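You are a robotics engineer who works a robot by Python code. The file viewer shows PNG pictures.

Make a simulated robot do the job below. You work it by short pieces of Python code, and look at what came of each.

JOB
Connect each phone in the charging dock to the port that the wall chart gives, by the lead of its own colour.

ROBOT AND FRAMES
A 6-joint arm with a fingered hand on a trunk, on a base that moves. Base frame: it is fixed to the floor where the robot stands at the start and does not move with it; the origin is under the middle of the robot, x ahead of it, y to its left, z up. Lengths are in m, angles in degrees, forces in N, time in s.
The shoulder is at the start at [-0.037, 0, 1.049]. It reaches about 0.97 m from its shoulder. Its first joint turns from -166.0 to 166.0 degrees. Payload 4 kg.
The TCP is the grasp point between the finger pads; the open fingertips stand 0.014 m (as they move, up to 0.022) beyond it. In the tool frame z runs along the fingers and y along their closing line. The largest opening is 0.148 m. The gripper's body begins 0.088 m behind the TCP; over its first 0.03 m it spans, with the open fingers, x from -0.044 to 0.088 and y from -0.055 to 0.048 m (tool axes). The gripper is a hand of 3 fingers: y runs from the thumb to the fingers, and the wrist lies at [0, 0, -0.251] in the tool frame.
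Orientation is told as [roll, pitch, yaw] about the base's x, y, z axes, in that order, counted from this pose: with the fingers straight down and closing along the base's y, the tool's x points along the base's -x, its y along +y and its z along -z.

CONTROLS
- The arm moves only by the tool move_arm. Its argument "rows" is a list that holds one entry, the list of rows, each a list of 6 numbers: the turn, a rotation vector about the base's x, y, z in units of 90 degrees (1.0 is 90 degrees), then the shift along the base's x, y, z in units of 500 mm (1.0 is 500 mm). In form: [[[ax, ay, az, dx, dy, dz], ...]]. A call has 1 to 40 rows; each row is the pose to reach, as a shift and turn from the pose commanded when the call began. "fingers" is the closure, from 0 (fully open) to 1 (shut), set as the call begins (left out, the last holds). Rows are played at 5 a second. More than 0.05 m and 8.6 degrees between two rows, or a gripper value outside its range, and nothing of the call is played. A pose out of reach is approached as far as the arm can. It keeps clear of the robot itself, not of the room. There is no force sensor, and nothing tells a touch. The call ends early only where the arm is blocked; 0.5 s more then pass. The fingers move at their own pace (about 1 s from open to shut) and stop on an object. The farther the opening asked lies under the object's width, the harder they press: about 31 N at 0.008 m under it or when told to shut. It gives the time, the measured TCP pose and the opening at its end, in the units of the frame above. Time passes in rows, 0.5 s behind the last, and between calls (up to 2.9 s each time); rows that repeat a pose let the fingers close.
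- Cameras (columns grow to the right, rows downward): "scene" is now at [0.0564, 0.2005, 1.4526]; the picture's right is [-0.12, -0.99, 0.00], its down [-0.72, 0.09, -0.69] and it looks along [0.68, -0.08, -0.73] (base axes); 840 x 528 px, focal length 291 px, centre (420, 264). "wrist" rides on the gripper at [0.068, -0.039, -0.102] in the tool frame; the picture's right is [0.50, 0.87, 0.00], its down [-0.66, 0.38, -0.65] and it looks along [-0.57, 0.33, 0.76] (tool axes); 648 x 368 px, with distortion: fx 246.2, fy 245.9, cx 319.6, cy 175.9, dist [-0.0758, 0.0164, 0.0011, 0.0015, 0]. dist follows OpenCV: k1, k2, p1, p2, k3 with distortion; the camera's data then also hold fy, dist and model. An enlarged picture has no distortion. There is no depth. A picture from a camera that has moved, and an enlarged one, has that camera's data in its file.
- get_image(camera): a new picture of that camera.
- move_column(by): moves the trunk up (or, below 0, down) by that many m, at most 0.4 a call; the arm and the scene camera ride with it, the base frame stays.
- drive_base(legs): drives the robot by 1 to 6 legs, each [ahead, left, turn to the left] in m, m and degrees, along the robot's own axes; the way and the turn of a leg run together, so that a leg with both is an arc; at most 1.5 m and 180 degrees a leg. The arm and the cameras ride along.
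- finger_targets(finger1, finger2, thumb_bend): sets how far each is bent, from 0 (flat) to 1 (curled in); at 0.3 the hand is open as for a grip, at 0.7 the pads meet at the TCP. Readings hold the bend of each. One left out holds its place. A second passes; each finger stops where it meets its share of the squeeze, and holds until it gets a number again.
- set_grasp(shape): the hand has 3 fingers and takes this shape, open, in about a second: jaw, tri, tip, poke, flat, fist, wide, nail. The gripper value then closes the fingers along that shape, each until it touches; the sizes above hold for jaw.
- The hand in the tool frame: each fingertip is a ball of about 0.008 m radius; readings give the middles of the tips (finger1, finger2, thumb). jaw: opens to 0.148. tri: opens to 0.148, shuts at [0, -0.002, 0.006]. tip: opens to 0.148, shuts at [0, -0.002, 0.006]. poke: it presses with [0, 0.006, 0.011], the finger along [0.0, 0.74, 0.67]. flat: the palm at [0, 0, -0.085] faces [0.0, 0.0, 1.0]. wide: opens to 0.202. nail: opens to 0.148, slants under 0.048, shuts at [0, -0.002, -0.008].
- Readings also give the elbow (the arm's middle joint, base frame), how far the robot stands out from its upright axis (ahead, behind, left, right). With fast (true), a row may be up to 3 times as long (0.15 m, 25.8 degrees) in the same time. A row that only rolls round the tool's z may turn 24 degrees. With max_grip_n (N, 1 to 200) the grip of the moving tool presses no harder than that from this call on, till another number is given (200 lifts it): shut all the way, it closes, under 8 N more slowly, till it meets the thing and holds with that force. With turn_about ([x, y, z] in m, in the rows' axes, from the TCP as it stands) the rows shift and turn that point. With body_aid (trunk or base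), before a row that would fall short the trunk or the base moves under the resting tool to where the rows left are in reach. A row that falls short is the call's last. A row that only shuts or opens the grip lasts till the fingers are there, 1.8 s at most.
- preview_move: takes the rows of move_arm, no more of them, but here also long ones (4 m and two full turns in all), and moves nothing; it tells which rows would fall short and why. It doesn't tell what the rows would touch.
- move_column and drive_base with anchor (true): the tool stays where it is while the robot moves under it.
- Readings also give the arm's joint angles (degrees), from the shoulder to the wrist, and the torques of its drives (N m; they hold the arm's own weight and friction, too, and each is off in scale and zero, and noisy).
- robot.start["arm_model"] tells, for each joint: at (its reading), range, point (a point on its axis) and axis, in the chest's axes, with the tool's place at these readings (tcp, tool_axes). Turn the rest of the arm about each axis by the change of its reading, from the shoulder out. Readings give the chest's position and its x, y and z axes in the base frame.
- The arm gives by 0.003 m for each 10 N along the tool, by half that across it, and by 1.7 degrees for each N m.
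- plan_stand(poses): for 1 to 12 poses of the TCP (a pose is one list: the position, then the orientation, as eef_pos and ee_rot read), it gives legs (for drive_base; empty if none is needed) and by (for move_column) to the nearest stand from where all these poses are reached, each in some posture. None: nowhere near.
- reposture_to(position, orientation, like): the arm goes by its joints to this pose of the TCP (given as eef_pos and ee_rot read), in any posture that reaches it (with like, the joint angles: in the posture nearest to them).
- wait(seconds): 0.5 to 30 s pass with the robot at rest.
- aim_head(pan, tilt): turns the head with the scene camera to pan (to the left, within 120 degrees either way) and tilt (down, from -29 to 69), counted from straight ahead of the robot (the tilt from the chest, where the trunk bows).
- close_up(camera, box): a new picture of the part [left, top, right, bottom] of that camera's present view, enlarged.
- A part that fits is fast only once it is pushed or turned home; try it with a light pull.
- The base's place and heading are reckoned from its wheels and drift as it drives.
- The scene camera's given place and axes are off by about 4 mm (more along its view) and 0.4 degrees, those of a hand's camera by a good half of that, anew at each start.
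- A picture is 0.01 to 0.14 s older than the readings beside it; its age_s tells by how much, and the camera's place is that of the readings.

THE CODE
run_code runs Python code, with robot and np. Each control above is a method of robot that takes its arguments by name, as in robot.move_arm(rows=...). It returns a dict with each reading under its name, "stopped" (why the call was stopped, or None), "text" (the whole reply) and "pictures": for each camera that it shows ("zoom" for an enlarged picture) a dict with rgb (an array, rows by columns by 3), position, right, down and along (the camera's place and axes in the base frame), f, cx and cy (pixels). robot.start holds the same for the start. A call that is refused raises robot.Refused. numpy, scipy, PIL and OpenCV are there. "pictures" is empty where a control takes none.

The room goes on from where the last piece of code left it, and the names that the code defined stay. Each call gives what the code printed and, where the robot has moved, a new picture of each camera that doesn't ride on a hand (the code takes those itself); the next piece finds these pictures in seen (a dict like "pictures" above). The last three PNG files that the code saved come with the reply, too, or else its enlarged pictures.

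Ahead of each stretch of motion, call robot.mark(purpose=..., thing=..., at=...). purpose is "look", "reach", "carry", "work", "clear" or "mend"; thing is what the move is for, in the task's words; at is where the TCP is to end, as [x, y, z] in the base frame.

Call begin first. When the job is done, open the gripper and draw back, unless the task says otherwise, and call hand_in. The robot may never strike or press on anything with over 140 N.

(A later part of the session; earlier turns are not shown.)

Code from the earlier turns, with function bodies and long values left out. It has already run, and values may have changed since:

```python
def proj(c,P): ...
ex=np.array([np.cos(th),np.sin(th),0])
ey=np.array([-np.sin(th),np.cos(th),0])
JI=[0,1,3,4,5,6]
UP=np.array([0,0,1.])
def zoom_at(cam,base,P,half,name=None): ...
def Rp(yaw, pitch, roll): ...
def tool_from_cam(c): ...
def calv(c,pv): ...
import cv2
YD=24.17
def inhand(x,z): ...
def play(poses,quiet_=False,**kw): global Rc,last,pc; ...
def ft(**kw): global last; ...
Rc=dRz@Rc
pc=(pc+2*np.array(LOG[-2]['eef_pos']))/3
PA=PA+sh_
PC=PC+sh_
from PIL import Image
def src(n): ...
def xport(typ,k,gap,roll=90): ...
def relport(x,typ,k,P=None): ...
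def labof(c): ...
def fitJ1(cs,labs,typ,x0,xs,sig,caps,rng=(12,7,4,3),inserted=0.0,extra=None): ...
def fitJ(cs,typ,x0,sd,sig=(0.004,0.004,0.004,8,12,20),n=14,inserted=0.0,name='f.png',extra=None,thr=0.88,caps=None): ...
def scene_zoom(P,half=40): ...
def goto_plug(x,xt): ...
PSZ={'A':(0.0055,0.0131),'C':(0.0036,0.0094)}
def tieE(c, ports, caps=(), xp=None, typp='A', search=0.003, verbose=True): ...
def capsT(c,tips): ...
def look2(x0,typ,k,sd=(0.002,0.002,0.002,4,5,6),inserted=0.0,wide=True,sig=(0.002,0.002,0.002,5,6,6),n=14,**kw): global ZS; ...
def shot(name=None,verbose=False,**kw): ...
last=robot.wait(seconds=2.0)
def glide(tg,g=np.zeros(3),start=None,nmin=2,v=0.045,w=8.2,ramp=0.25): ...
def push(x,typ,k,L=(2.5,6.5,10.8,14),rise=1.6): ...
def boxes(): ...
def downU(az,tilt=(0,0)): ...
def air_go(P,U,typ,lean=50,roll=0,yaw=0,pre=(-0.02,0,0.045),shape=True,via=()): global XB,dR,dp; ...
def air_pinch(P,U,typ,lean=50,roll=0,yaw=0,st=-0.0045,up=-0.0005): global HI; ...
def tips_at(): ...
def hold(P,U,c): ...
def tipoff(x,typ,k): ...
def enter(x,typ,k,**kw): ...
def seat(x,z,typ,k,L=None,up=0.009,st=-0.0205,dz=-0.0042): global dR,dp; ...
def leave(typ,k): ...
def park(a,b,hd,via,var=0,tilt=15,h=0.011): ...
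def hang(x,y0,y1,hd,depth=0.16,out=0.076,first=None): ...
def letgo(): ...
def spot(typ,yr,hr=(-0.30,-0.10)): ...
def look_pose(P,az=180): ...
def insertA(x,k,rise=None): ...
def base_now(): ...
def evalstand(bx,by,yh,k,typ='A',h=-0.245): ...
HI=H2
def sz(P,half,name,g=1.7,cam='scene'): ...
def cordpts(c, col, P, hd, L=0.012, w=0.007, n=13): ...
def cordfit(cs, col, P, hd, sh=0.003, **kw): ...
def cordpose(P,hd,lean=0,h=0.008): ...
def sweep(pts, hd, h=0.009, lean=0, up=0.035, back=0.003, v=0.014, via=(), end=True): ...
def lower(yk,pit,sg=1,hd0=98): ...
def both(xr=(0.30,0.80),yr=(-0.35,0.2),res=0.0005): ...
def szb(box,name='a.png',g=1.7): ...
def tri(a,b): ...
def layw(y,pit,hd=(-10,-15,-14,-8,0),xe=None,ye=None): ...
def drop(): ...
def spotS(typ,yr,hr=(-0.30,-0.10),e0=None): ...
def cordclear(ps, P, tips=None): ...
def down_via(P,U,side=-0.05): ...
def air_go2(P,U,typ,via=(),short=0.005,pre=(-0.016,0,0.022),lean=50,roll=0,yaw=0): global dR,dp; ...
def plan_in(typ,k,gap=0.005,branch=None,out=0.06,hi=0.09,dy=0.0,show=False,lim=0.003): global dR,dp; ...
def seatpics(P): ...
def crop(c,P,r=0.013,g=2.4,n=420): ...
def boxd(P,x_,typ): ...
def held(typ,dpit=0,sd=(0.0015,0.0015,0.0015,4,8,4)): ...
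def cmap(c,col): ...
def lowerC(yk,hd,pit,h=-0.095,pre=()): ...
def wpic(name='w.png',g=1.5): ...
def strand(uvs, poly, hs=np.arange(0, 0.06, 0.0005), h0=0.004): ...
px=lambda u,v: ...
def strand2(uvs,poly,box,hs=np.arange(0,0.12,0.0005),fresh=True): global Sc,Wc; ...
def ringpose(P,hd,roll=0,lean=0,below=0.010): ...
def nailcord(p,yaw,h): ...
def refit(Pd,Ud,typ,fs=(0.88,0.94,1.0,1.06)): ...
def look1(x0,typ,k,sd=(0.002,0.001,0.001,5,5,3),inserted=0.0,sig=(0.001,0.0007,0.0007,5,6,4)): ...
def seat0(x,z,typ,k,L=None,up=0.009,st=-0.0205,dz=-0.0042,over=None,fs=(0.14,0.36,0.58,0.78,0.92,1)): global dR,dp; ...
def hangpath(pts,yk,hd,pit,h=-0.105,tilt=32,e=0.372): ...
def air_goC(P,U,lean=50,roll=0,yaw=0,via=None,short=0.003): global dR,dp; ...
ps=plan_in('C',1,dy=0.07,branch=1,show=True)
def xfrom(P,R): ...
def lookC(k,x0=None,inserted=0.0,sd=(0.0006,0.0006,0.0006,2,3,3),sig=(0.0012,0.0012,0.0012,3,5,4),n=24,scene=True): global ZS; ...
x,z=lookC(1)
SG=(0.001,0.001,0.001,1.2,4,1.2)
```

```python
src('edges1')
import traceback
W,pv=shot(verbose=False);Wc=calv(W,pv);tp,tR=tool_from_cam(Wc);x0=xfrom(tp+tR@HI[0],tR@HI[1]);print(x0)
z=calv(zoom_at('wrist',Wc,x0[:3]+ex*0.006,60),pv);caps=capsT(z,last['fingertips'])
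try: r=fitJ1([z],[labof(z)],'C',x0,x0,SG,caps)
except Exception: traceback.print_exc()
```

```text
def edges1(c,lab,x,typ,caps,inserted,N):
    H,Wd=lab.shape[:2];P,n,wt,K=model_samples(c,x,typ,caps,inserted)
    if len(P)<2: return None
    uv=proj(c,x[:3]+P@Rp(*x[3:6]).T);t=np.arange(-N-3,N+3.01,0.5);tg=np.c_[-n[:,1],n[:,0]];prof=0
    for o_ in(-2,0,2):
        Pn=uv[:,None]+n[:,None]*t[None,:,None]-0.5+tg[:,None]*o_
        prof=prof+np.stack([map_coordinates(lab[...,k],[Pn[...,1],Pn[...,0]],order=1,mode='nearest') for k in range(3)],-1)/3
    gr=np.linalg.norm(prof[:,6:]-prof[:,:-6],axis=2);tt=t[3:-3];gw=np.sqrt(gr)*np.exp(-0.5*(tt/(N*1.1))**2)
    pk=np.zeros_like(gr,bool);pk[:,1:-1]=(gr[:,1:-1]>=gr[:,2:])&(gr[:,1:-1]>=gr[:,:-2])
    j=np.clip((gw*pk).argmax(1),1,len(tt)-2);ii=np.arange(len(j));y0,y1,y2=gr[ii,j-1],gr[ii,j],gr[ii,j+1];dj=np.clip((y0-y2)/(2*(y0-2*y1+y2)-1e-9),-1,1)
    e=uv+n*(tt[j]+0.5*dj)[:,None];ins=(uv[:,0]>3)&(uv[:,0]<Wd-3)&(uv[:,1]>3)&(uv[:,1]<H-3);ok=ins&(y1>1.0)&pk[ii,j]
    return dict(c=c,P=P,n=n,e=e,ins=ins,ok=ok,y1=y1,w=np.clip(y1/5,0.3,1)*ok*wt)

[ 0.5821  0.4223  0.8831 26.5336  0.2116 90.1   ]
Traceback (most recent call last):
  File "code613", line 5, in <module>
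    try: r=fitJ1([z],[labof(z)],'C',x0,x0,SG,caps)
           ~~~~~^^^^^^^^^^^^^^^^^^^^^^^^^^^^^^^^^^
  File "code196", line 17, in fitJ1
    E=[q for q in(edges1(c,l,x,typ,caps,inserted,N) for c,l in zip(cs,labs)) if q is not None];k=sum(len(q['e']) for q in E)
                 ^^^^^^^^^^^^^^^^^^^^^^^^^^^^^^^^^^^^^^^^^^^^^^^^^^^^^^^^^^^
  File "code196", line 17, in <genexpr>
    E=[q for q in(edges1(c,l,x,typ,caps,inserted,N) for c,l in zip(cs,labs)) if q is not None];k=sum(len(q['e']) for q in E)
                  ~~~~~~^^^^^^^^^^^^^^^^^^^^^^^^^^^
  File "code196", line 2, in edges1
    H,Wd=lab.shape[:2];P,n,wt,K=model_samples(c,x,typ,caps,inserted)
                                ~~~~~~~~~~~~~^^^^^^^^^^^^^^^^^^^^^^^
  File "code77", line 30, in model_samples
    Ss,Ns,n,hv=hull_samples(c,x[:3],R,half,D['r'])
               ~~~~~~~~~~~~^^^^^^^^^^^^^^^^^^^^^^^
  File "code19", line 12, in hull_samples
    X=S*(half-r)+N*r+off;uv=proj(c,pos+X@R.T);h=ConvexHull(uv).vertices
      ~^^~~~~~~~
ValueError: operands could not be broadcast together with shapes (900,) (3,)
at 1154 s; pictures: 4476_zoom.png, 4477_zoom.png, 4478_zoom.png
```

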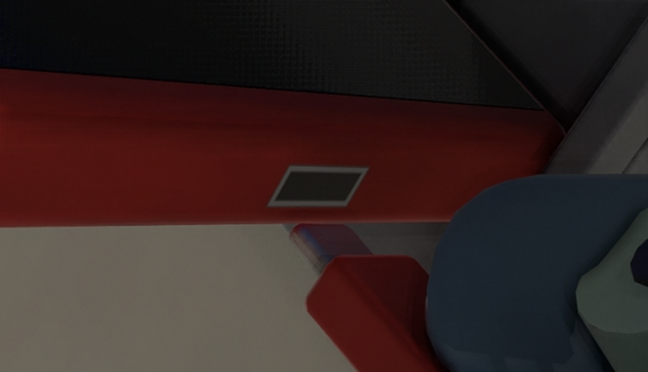

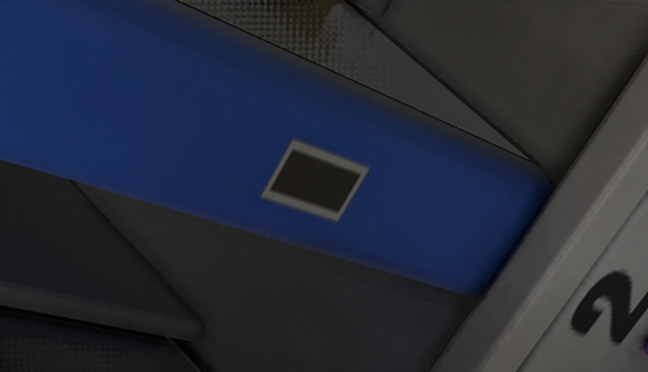

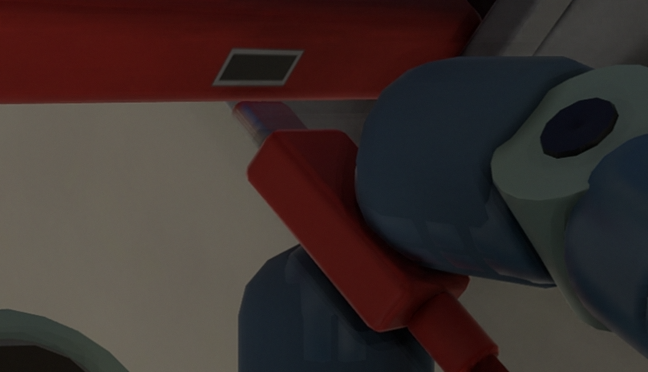

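```python
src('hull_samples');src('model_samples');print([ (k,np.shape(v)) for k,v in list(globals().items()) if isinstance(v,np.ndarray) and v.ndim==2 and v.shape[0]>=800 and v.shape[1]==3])
```

```text
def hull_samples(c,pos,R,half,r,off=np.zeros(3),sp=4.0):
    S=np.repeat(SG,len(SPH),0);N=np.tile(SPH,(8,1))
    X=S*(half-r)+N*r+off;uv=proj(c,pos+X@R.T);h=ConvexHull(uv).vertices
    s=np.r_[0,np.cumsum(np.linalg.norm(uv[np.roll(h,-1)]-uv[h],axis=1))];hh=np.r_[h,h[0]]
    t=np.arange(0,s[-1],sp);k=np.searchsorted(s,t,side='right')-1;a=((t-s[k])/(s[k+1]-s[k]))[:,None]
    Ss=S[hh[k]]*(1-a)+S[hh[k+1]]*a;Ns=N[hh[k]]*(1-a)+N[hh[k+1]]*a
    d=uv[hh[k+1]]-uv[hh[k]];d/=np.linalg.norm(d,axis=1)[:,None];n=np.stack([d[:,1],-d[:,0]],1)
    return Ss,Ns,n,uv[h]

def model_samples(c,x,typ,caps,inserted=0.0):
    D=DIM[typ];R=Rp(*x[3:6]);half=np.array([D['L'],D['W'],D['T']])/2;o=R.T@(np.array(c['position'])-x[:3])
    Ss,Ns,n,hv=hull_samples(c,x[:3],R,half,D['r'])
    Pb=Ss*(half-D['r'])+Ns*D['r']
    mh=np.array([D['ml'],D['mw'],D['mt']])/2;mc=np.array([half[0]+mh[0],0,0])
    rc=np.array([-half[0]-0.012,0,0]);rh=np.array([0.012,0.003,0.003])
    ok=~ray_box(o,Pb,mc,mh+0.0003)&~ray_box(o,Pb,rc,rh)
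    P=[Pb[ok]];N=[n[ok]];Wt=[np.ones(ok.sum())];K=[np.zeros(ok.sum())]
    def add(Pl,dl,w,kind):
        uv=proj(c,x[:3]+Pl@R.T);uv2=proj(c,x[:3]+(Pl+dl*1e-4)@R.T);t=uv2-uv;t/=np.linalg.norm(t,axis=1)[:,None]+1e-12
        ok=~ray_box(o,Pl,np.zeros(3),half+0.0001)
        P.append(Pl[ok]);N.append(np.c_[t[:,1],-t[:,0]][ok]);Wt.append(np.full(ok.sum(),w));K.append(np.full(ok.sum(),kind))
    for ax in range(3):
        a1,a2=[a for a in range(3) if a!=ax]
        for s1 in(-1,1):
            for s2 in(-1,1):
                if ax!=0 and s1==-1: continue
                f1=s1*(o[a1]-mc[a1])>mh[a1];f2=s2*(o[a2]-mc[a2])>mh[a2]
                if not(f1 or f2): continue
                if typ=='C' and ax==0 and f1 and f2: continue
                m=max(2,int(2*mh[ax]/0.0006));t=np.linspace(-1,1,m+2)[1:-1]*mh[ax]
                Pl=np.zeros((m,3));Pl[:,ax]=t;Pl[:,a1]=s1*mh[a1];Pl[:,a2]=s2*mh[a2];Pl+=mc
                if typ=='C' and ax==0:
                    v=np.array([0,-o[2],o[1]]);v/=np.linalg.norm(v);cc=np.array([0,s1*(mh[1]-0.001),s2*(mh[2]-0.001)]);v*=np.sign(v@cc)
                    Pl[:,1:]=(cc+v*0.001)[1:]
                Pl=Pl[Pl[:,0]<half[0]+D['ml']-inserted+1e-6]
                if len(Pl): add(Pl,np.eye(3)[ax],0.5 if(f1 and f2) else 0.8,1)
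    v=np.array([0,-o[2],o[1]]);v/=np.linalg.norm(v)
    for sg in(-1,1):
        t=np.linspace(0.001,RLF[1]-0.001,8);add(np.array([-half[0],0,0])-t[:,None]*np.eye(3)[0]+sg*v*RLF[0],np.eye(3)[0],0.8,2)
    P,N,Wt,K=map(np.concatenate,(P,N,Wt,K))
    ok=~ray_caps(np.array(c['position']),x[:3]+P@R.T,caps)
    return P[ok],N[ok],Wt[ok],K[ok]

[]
at 1154 s; pictures: none, as the robot has not moved
```

```python
SG=np.array([[i,j,k] for i in(-1,1) for j in(-1,1) for k in(-1,1)],float)
import types,dis
def gl(co):
    s={i.argval for i in dis.get_instructions(co) if i.opname=='LOAD_GLOBAL'}
    for c_ in co.co_consts:
        if isinstance(c_,types.CodeType): s|=gl(c_)
    return s
mine='R1 A_ W_ pit HANG PK OR px bx bx2 hd hh yw y b0 w p h2 cs zz m dt o d G G0 q q0 R yk p1 S Sc Wc zs x1 x2 caps r a b P tg ps ln c W pv u v h x0 tp tR n'.split()
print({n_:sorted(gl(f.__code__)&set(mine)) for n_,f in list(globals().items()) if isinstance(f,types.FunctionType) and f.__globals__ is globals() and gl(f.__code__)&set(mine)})
SIGC=(0.001,0.001,0.001,1.2,4,1.2);SDC=(0.0005,0.0005,0.0005,0.7,2.5,0.7)
x,z=lookC(1,sig=SIGC,sd=SDC)
def alignC(x,k,gap=0.0013):
    xt=xport('C',k,gap);tg=goto_plug(x,xt);play(glide(tg,nmin=3)+[tg]);return lookC(k,sig=SIGC,sd=SDC)
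HI=inhand(x,z);x,z=alignC(x,1)
```

```text
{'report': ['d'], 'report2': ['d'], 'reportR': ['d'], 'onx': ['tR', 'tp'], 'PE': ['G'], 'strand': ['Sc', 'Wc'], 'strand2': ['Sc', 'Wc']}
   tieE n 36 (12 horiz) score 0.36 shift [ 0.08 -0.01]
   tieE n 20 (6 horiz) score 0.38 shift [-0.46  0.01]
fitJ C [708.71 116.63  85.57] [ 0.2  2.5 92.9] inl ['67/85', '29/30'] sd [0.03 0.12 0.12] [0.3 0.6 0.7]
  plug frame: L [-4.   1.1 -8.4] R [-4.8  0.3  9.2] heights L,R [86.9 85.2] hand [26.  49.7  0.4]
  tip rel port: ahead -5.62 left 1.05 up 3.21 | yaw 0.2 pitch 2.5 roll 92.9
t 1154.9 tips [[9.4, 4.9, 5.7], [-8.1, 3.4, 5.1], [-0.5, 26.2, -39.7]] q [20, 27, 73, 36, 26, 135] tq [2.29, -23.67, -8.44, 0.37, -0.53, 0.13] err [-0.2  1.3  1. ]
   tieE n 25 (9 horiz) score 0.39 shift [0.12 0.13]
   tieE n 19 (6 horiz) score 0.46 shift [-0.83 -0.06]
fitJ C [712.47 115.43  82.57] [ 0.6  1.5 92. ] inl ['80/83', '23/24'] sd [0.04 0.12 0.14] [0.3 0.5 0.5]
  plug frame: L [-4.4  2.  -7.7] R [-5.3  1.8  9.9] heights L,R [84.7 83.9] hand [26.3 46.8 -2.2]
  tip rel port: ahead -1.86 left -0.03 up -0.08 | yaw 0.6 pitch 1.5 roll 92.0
at 1155 s; pictures: scene, w.png, f.png
```

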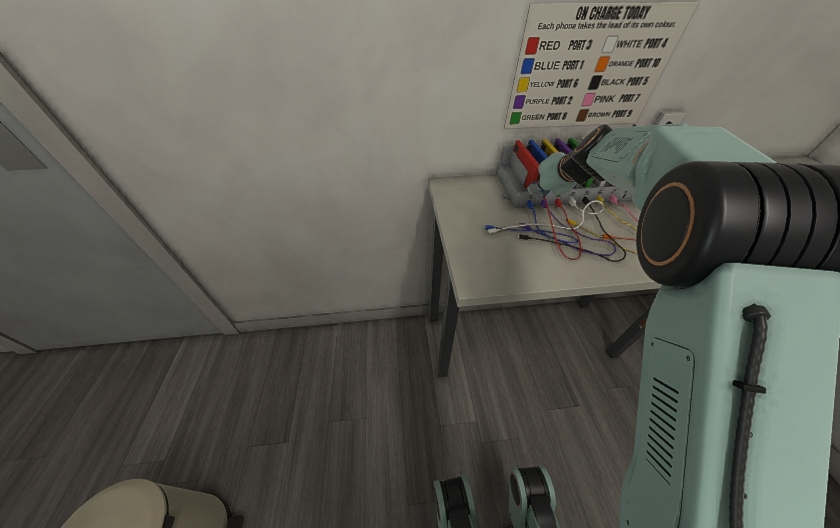

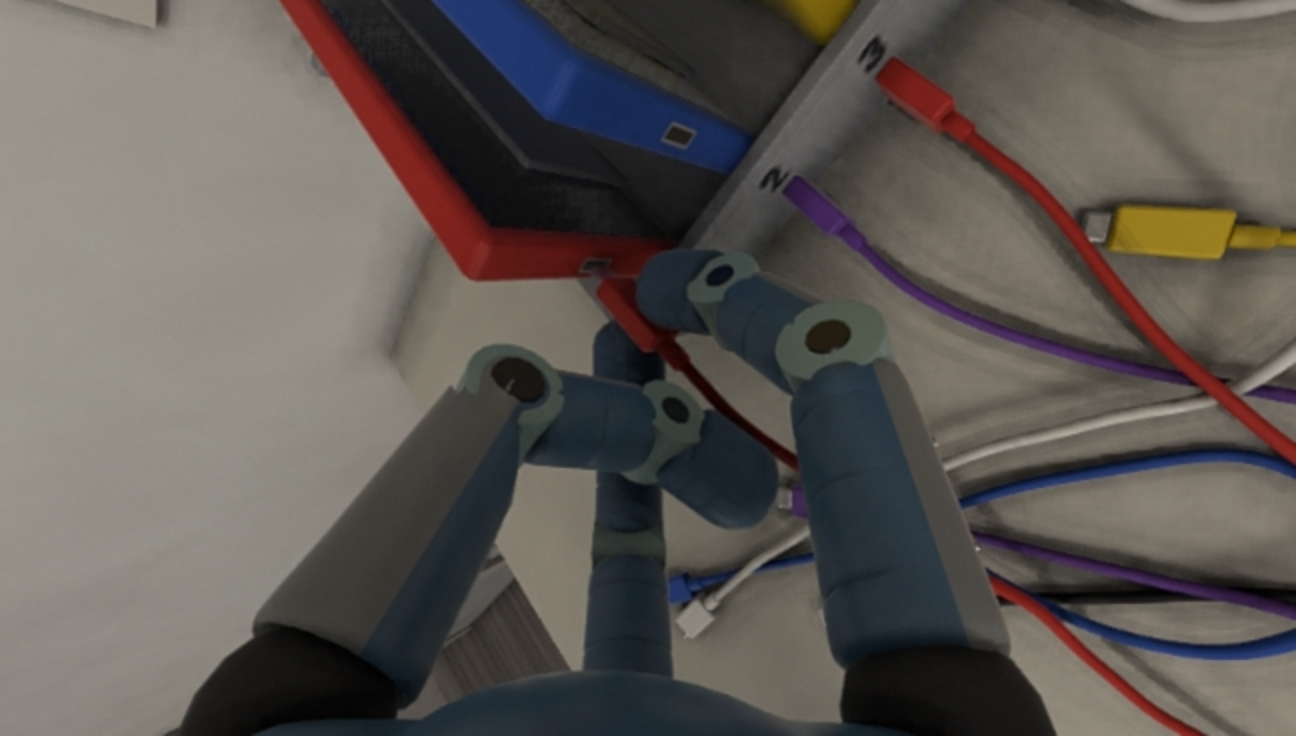

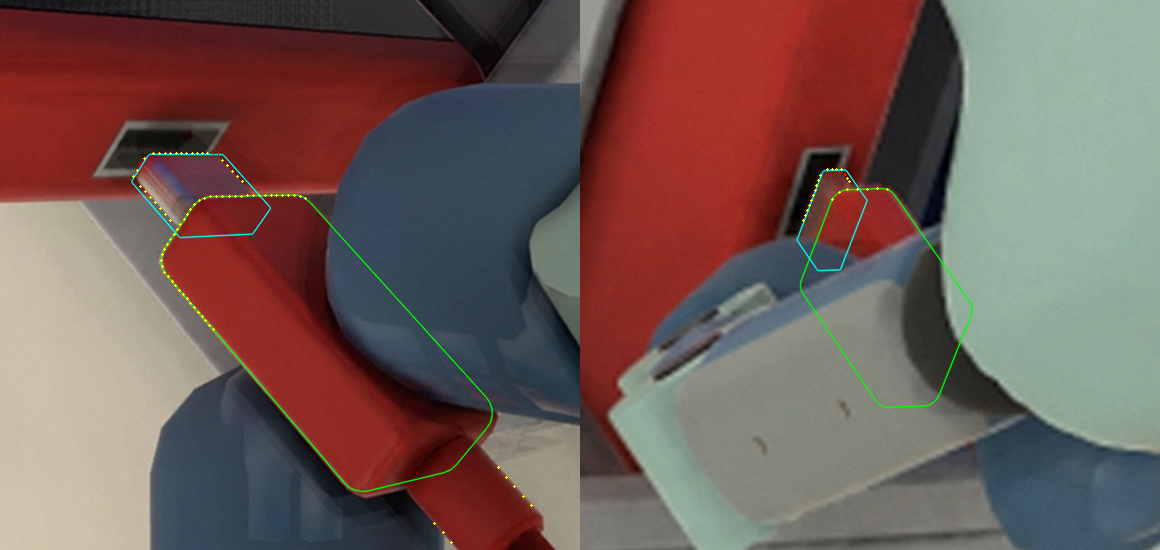

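```python
HI=inhand(x,z);push(x,'C',1,L=(2.5,5.5,8.5),rise=0.8)
def pics(k,typ='C',g=2.2):
    P=(PC if typ=='C' else PA)[k-1];sz(P,45,'a.png',g=g,cam='wrist');sz(P,12,'b.png',g=1.7)
pics(1);x,z=lookC(1,x0=xport('C',1,-0.003),inserted=0.003,sd=(0.0015,0.0004,0.0004,1,2,1),sig=(0.002,0.0005,0.0005,2,4,2))
```

```text
tip rel port: ahead -1.86 left -0.03 up -0.08 | yaw 0.6 pitch 1.5 roll 92.0
t 1156.0 tips [[9.3, 6.6, 6.6], [-9.6, 5.8, 5.4], [0.0, 27.0, -40.6]] q [19, 28, 70, 34, 26, 137] tq [1.65, -23.92, -9.45, 0.67, -0.77, 0.08] err [-0.5 -0.7  1.6]
   tieE n 19 (6 horiz) score 0.30 shift [-0.52  1.11]
   tieE: too few edges
fitJ C [714.41 117.    83.61] [-4.8  0.1 85.5] inl ['49/57'] sd [0.07 0.2  0.26] [0.9 1.2 1. ]
  plug frame: L [-0.   0.  -8.3] R [ 1.7 -2.1 10.4] heights L,R [83.  82.3] hand [26.  46.9 -2.2]
  tip rel port: ahead 0.02 left -0.09 up 0.53 | yaw -4.8 pitch 0.1 roll 85.5
at 1157 s; pictures: scene, b.png, w.png, f.png
```

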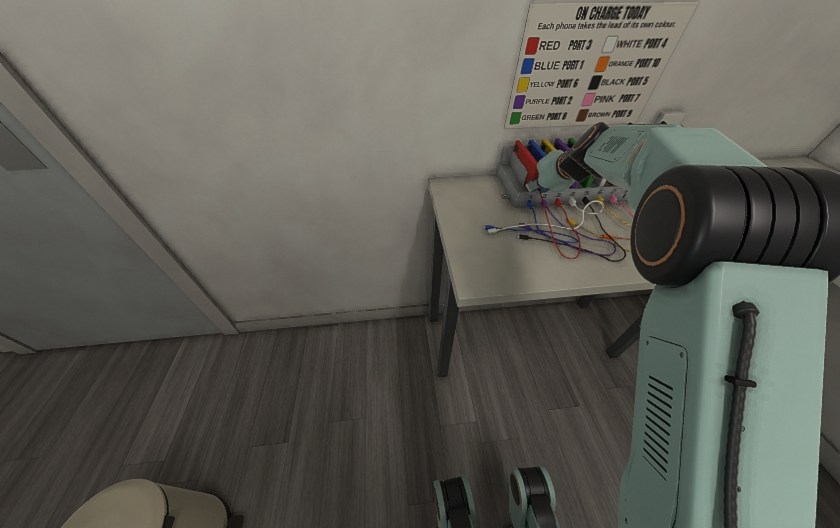

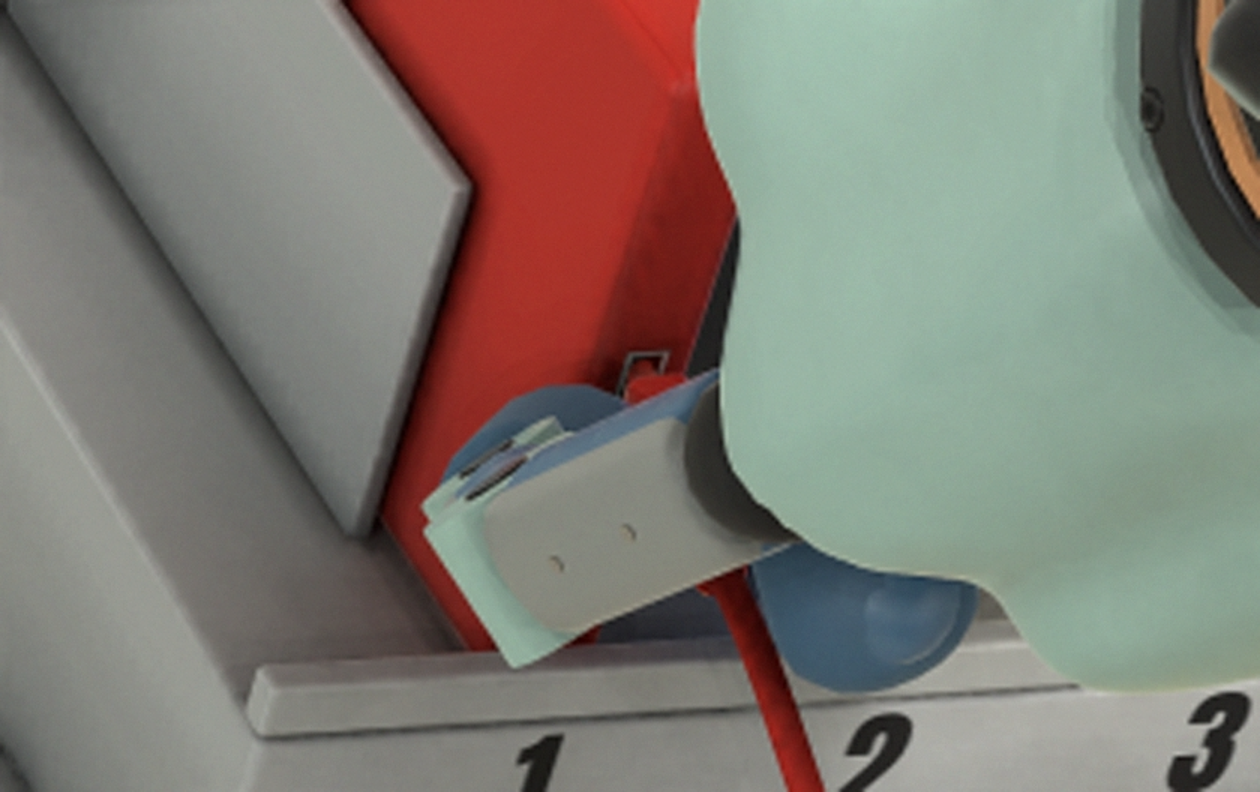

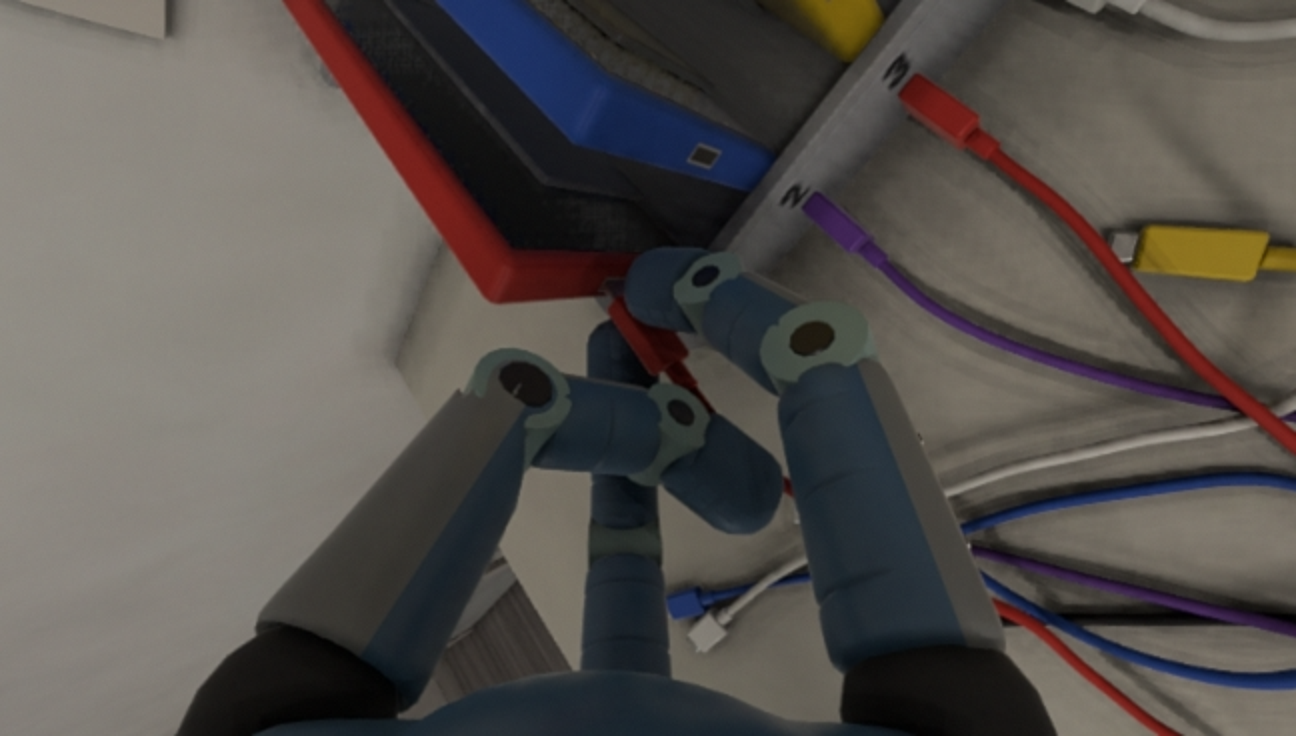

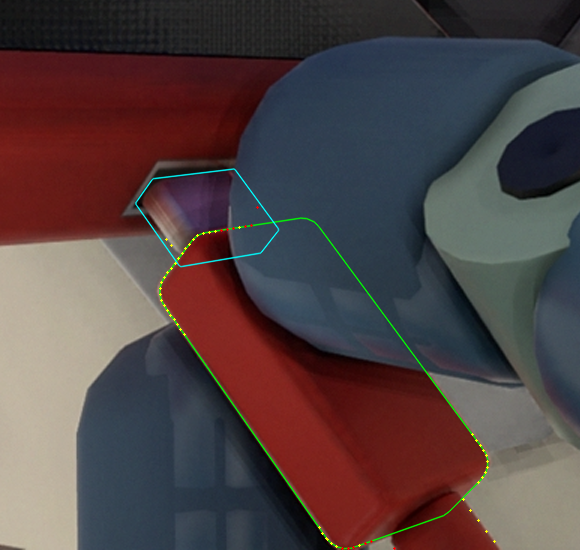

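```python
W,pv=shot(verbose=False);Wc=calv(W,pv);print(pv)
def draw_port(c,k,typ='C',s=1.94,g=2.4,half=None,xs=None):
    a=cv2.resize(np.clip(c['rgb'].astype(float)*g,0,255).astype(np.uint8),None,fx=s,fy=s,interpolation=cv2.INTER_CUBIC);P0=(PC if typ=='C' else PA)[k-1];w_,h_=PSZ[typ]
    Q=np.array([P0+ey*i*w_/2+UP*j*h_/2 for i,j in((-1,-1),(-1,1),(1,1),(1,-1))]);cv2.polylines(a,[np.round(proj(c,Q)*s*8-4).astype(np.int32)],True,(0,255,0),1,cv2.LINE_AA,3);return a
z1=calv(zoom_at('wrist',Wc,PC[0]-ex*0.003,40),pv);Image.fromarray(draw_port(z1,1)).save('a.png')
z2=calv(zoom_at('wrist',Wc,PC[1],40),pv);Image.fromarray(draw_port(z2,2)).save('b.png')
z3=scene_zoom(PC[0],9);Image.fromarray(draw_port(z3,1,s=1.5,g=1.8)).save('c.png')
```

```text
[ 0.0008  0.0012  0.0001  0.0037  0.0036 -0.0032]
at 1157 s; pictures: a.png, b.png, c.png
```

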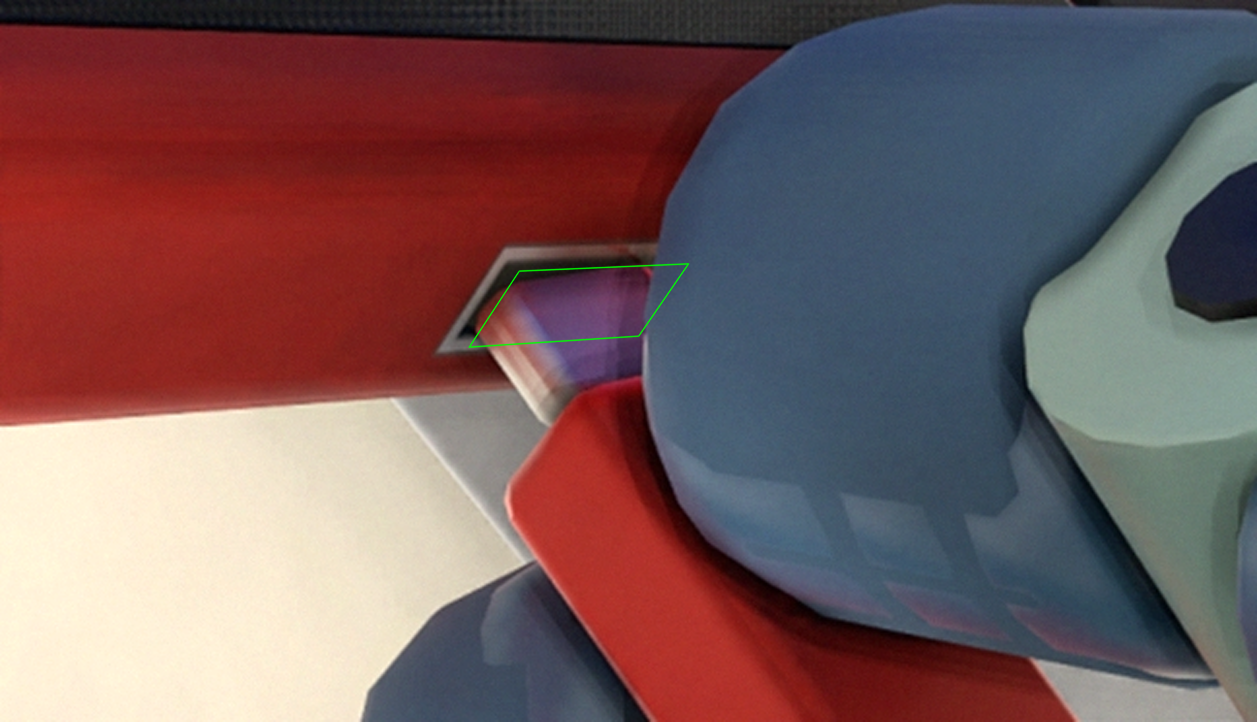

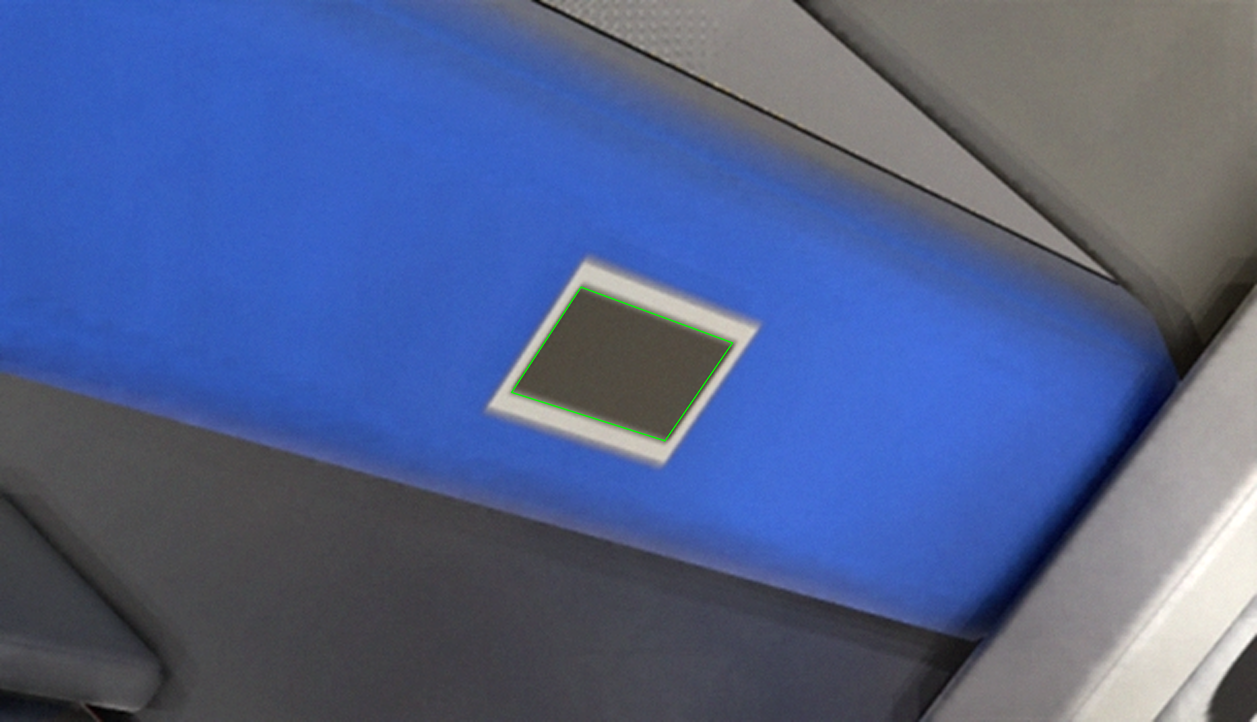

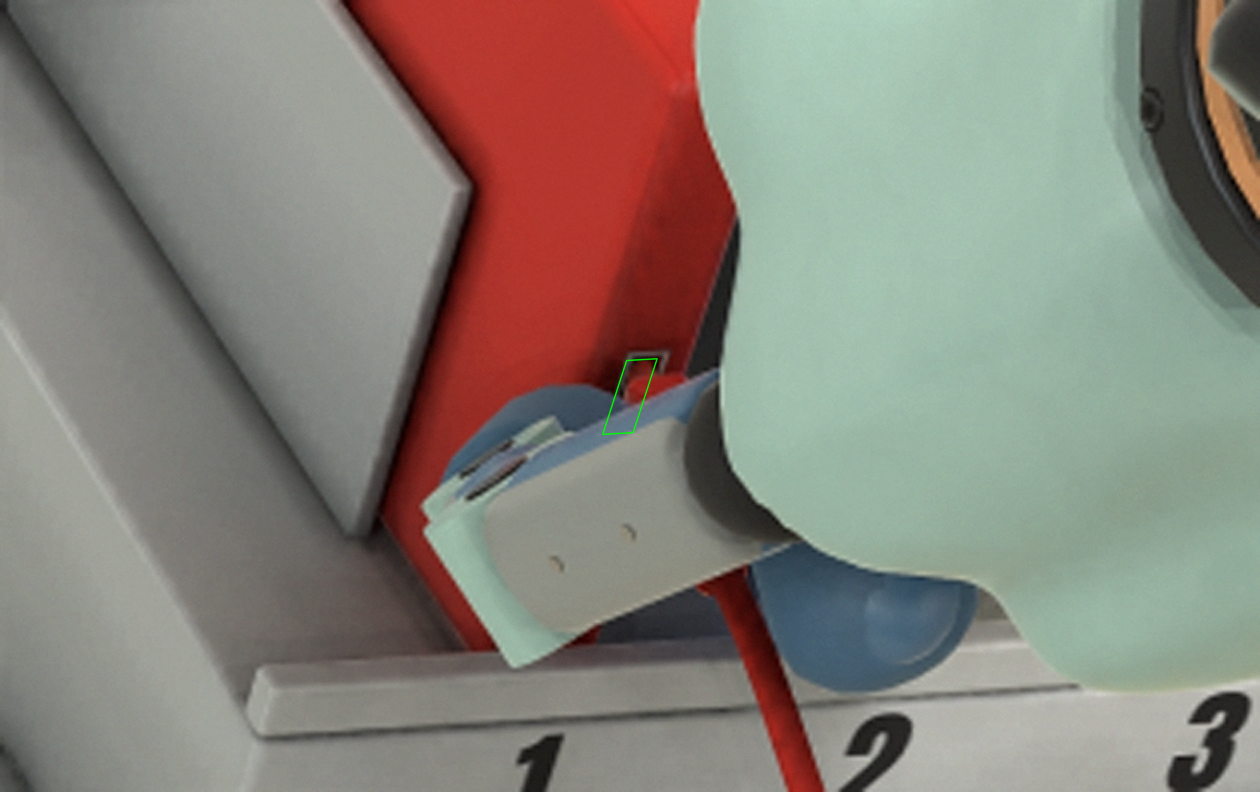

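```python
def depthC(k,d0,name='f.png'):
    return lookC(k,x0=xport('C',k,-d0),inserted=max(d0,0)+0.0005,sd=(0.0012,0.0004,0.0004,2,3,2),sig=(0.002,0.0006,0.0006,4,6,4),scene=False)
play([(pc.copy(),Rc.copy())],max_grip_n=20);ft(finger1=0.712,finger2=0.712)
W,pv=shot(verbose=False);z1=calv(zoom_at('wrist',calv(W,pv),PC[0]-ex*0.008,55),pv);Image.fromarray(draw_port(z1,1)).save('a.png');print(np.array(last['joint torques'])[JI])
x,z=depthC(1,0.001)
```

```text
t 1157.3 tips [[8.7, 7.5, 5.8], [-10.0, 7.6, 6.7], [-0.5, 28.4, -41.2]] q [19, 28, 70, 34, 26, 137] tq [2.58, -24.3, -8.4, 0.34, -0.44, 0.1] err [0.3 0.7 0.3]
t 1158.6 bend [0.68, 0.67, 1.0] tips [[8.9, 7.9, 7.3], [-9.2, 7.0, 7.6], [-0.3, 28.4, -37.7]] 
[  2.66 -24.05  -8.24   0.4   -0.46   0.12]
   tieE n 19 (6 horiz) score 0.35 shift [-0.28  0.89]
fitJ C [715.55 115.51  83.73] [ 0.2  7.  83.2] inl ['41/99'] sd [0.1  0.34 0.41] [0.6 1.  1.7]
  plug frame: L [ 0.4 -2.3 -9.5] R [-0.6 -4.   8.6] heights L,R [80.4 80.7] hand [26.1 47.  -2.2]
  tip rel port: ahead 1.10 left -0.08 up 2.71 | yaw 0.2 pitch 7.0 roll 83.2
at 1159 s; pictures: scene, a.png, w.png, f.png
```

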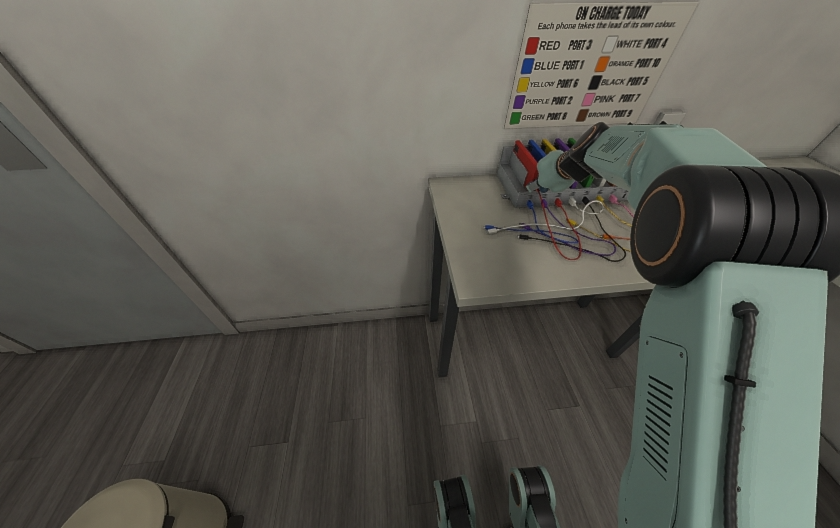

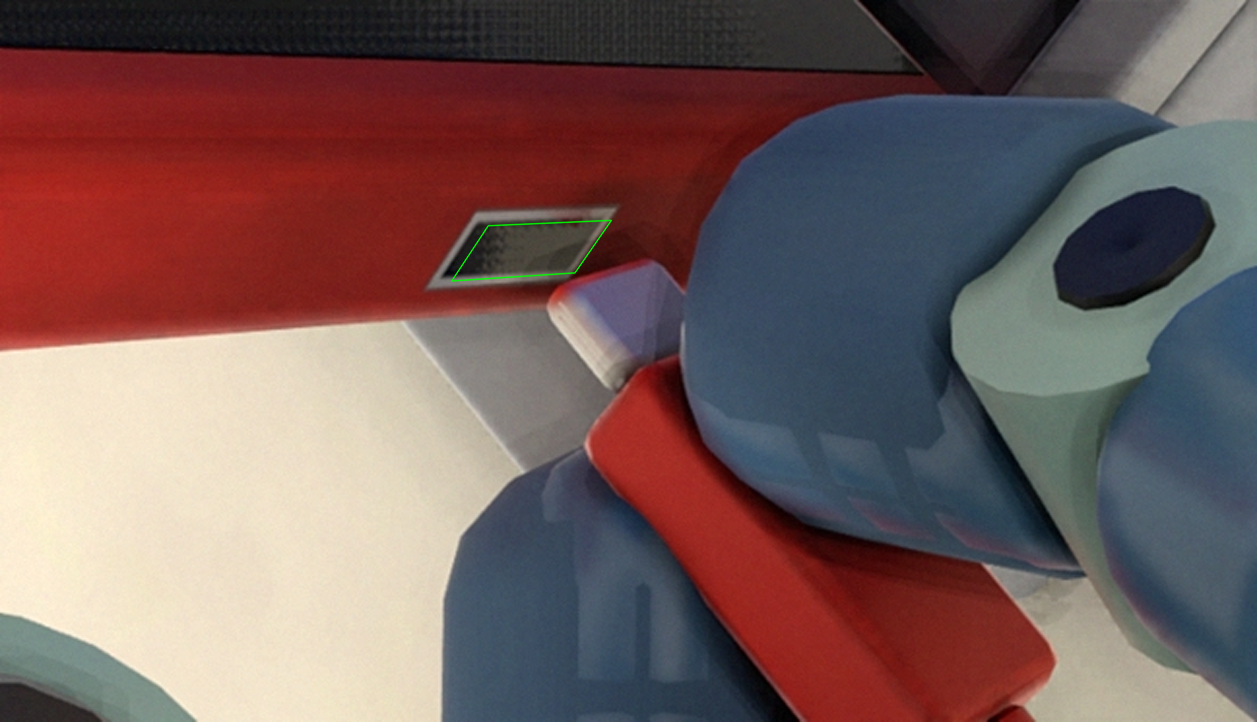

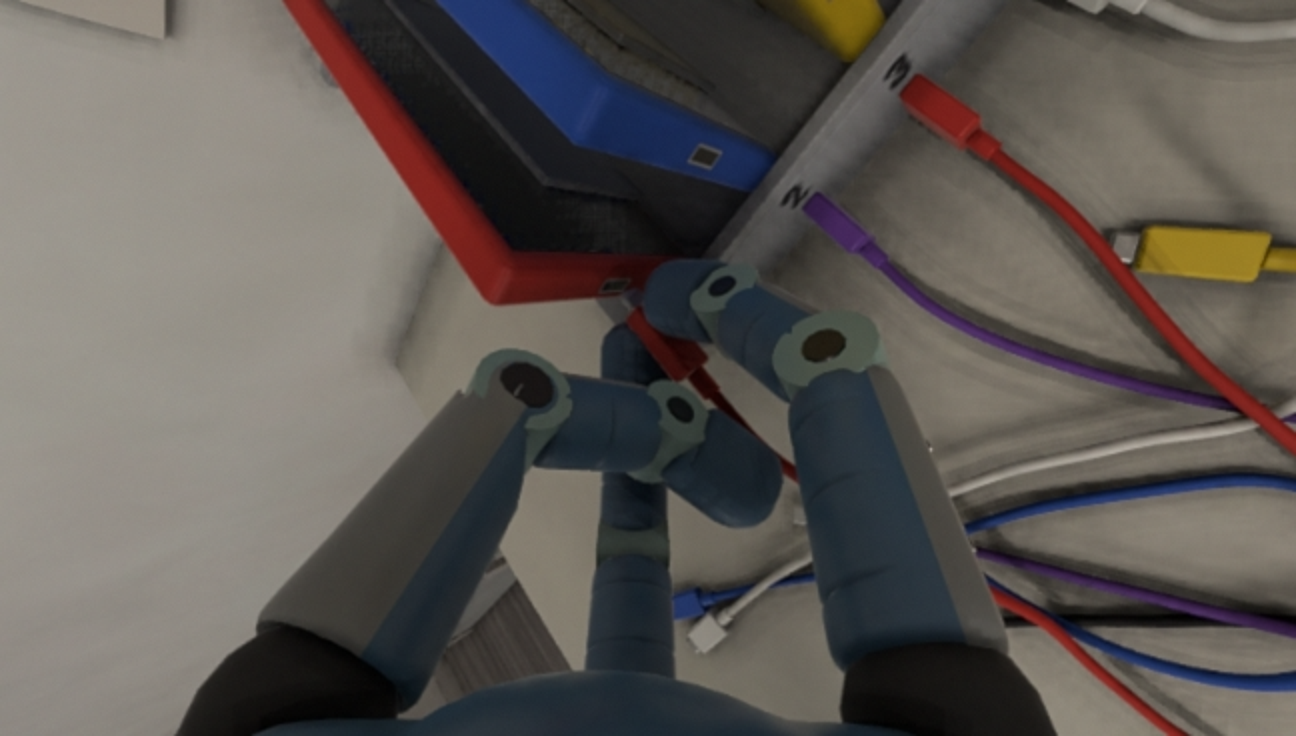

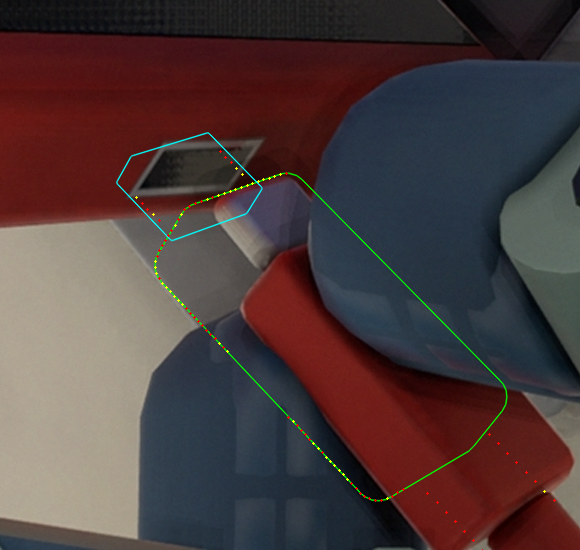

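```python
best=None
W,pv=shot(verbose=False);Wc=calv(W,pv);z1=calv(zoom_at('wrist',Wc,PC[0]-ex*0.018,60),pv);caps=capsT(z1,last['fingertips']);lb=[labof(z1)];tp,tR=tool_from_cam(z1);F=np.array(last['fingertips']);M=tp+tR@(F[0]+F[1])/2
g_=np.random.default_rng(0);res=[]
for i in range(120):
    pit_=g_.uniform(-5,15);x0=np.r_[M+ex*g_.uniform(-0.009,0)+UP*g_.uniform(-0.004,0.004)+ey*g_.uniform(-0.0005,0.001),YD+g_.normal()*2,pit_,89+g_.normal()*2]
    try: r=fitJ1([z1],lb,'C',x0,x0,(0.002,0.002,0.002,4,8,4),caps);res.append(r)
    except Exception as e: pass
res.sort(key=lambda r:-r['sc']);x=fitJ([z1],'C',res[0]['x'],SDC,sig=SIGC);relport(x,'C',1);HI=inhand(x,z1);print(tips_at());z=z1
```

```text
fitJ C [711.15 116.79  78.74] [-4.8  6.4 86.2] inl ['63/69'] sd [0.04 0.23 0.34] [0.4 0.6 0.6]
  plug frame: L [ 4.7  2.6 -7.8] R [ 5.3  1.6 10.3] heights L,R [81.3 81.6] hand [26.1 47.  -2.2]
  tip rel port: ahead -3.34 left -0.28 up -2.45 | yaw -4.8 pitch 6.4 roll 86.2
[ 5.0312 -1.2324  2.0738]
at 1159 s; pictures: f.png
```

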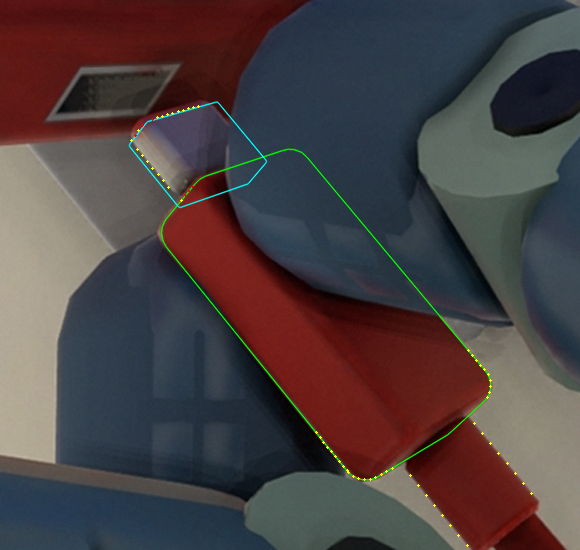

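```python
robot.mark(purpose='mend',thing='red lead, line the phone plug up again',at=pc.tolist())
SIG2=(0.001,0.001,0.001,2.5,4,2.5)
xt=xport('C',1,0.0018);tg=goto_plug(x,xt);play(glide(tg,nmin=3)+[tg]);x,z=lookC(1,sig=SIG2,sd=SDC)
```

```text
t 1159.5 tips [[8.7, 7.6, 6.9], [-9.2, 7.0, 7.6], [-0.5, 28.7, -38.3]] q [21, 33, 57, 32, 43, 140] tq [2.97, -25.36, -8.9, 0.59, -0.38, 0.05] err [-0.8 -1.   2.1]
   tieE n 28 (11 horiz) score 0.17 shift [-0.86  1.37]
   tieE: too few edges
fitJ C [712.65 115.15  83.18] [-0.  -0.  89.1] inl ['52/56', '12/16'] sd [0.03 0.07 0.11] [0.2 0.3 0.9]
  plug frame: L [ 4.5  3.4 -7.6] R [ 5.   2.6 10.3] heights L,R [86.4 86. ] hand [30.9 41.   1.9]
  tip rel port: ahead -1.67 left -0.50 up 0.07 | yaw -0.0 pitch -0.0 roll 89.1
at 1160 s; pictures: scene, w.png, f.png
```

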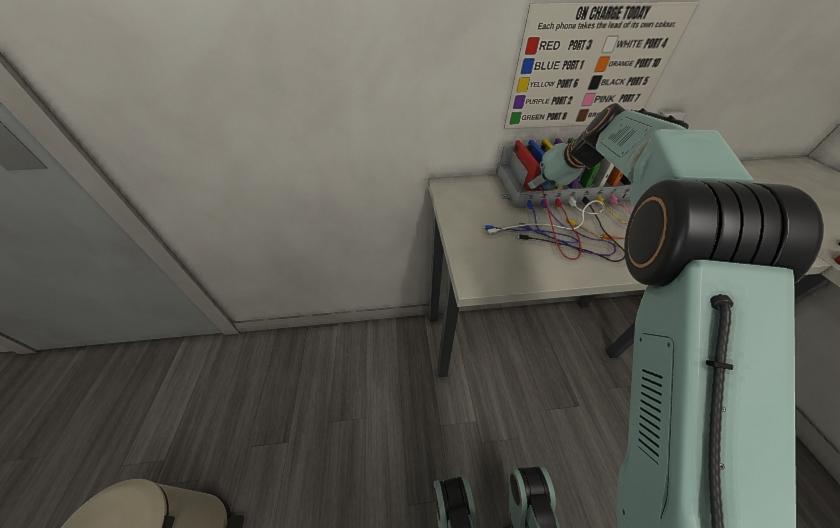

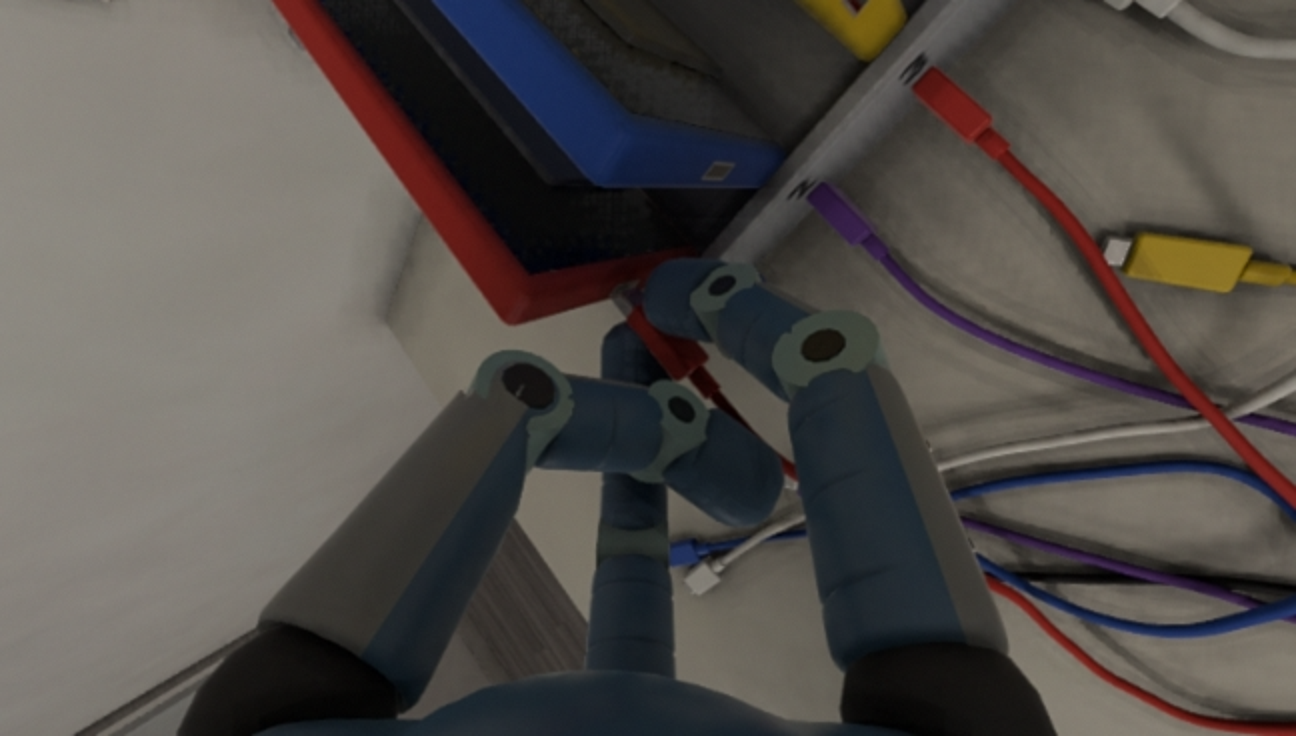

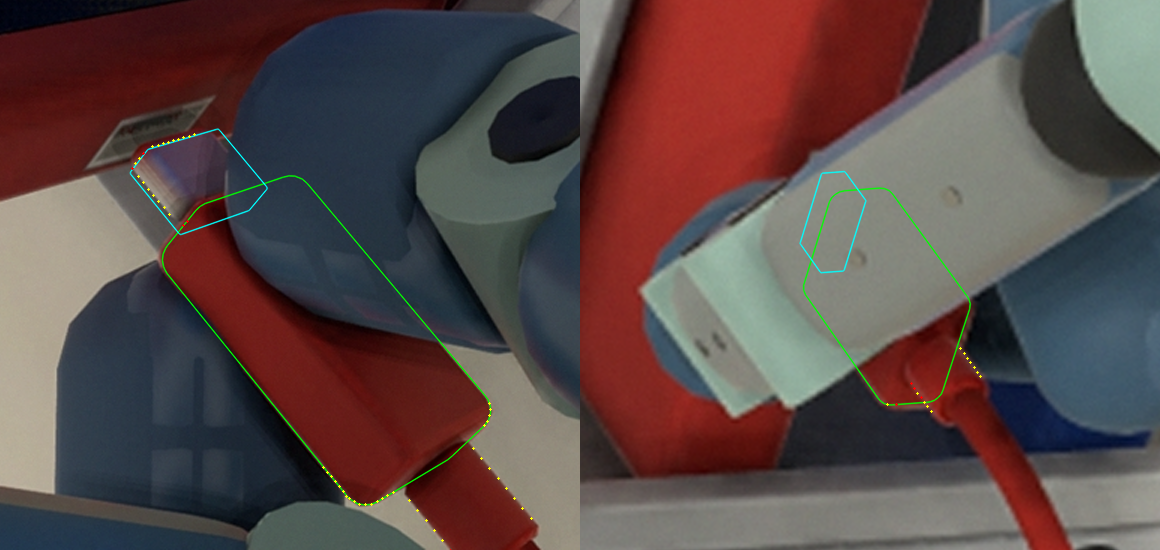

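```python
push(x,'C',1,L=(2.2,4.2,6.0),rise=0.3)
W,pv=shot(verbose=False);z1=calv(zoom_at('wrist',calv(W,pv),PC[0]-ex*0.006,50),pv);Image.fromarray(draw_port(z1,1)).save('a.png')
x,z=lookC(1,sig=(0.003,0.001,0.001,3,4,3),sd=(0.002,0.0005,0.0005,1,2,1),inserted=0.003)
```

```text
tip rel port: ahead -1.67 left -0.50 up 0.07 | yaw -0.0 pitch -0.0 roll 89.1
t 1160.5 tips [[7.6, 8.8, 7.3], [-9.4, 7.8, 7.9], [-0.5, 28.7, -38.3]] q [21, 34, 55, 31, 44, 141] tq [1.48, -24.63, -9.6, 0.95, -1.16, 0.14] err [-1.7 -0.3  2. ]
   tieE n 7 (0 horiz) score 0.12 shift [-0.67  1.37]
   tieE: too few edges
fitJ C [715.31 115.55  82.75] [ 0.1  1.6 90. ] inl ['37/37', '14/22'] sd [0.07 0.13 0.16] [0.6 0.6 1.2]
  plug frame: L [ 5.8  2.9 -7.9] R [5.9 2.1 9.1] heights L,R [85.8 85. ] hand [30.9 40.9  2. ]
  tip rel port: ahead 0.98 left -0.06 up 0.11 | yaw 0.1 pitch 1.6 roll 90.0
at 1161 s; pictures: scene, a.png, w.png, f.png
```

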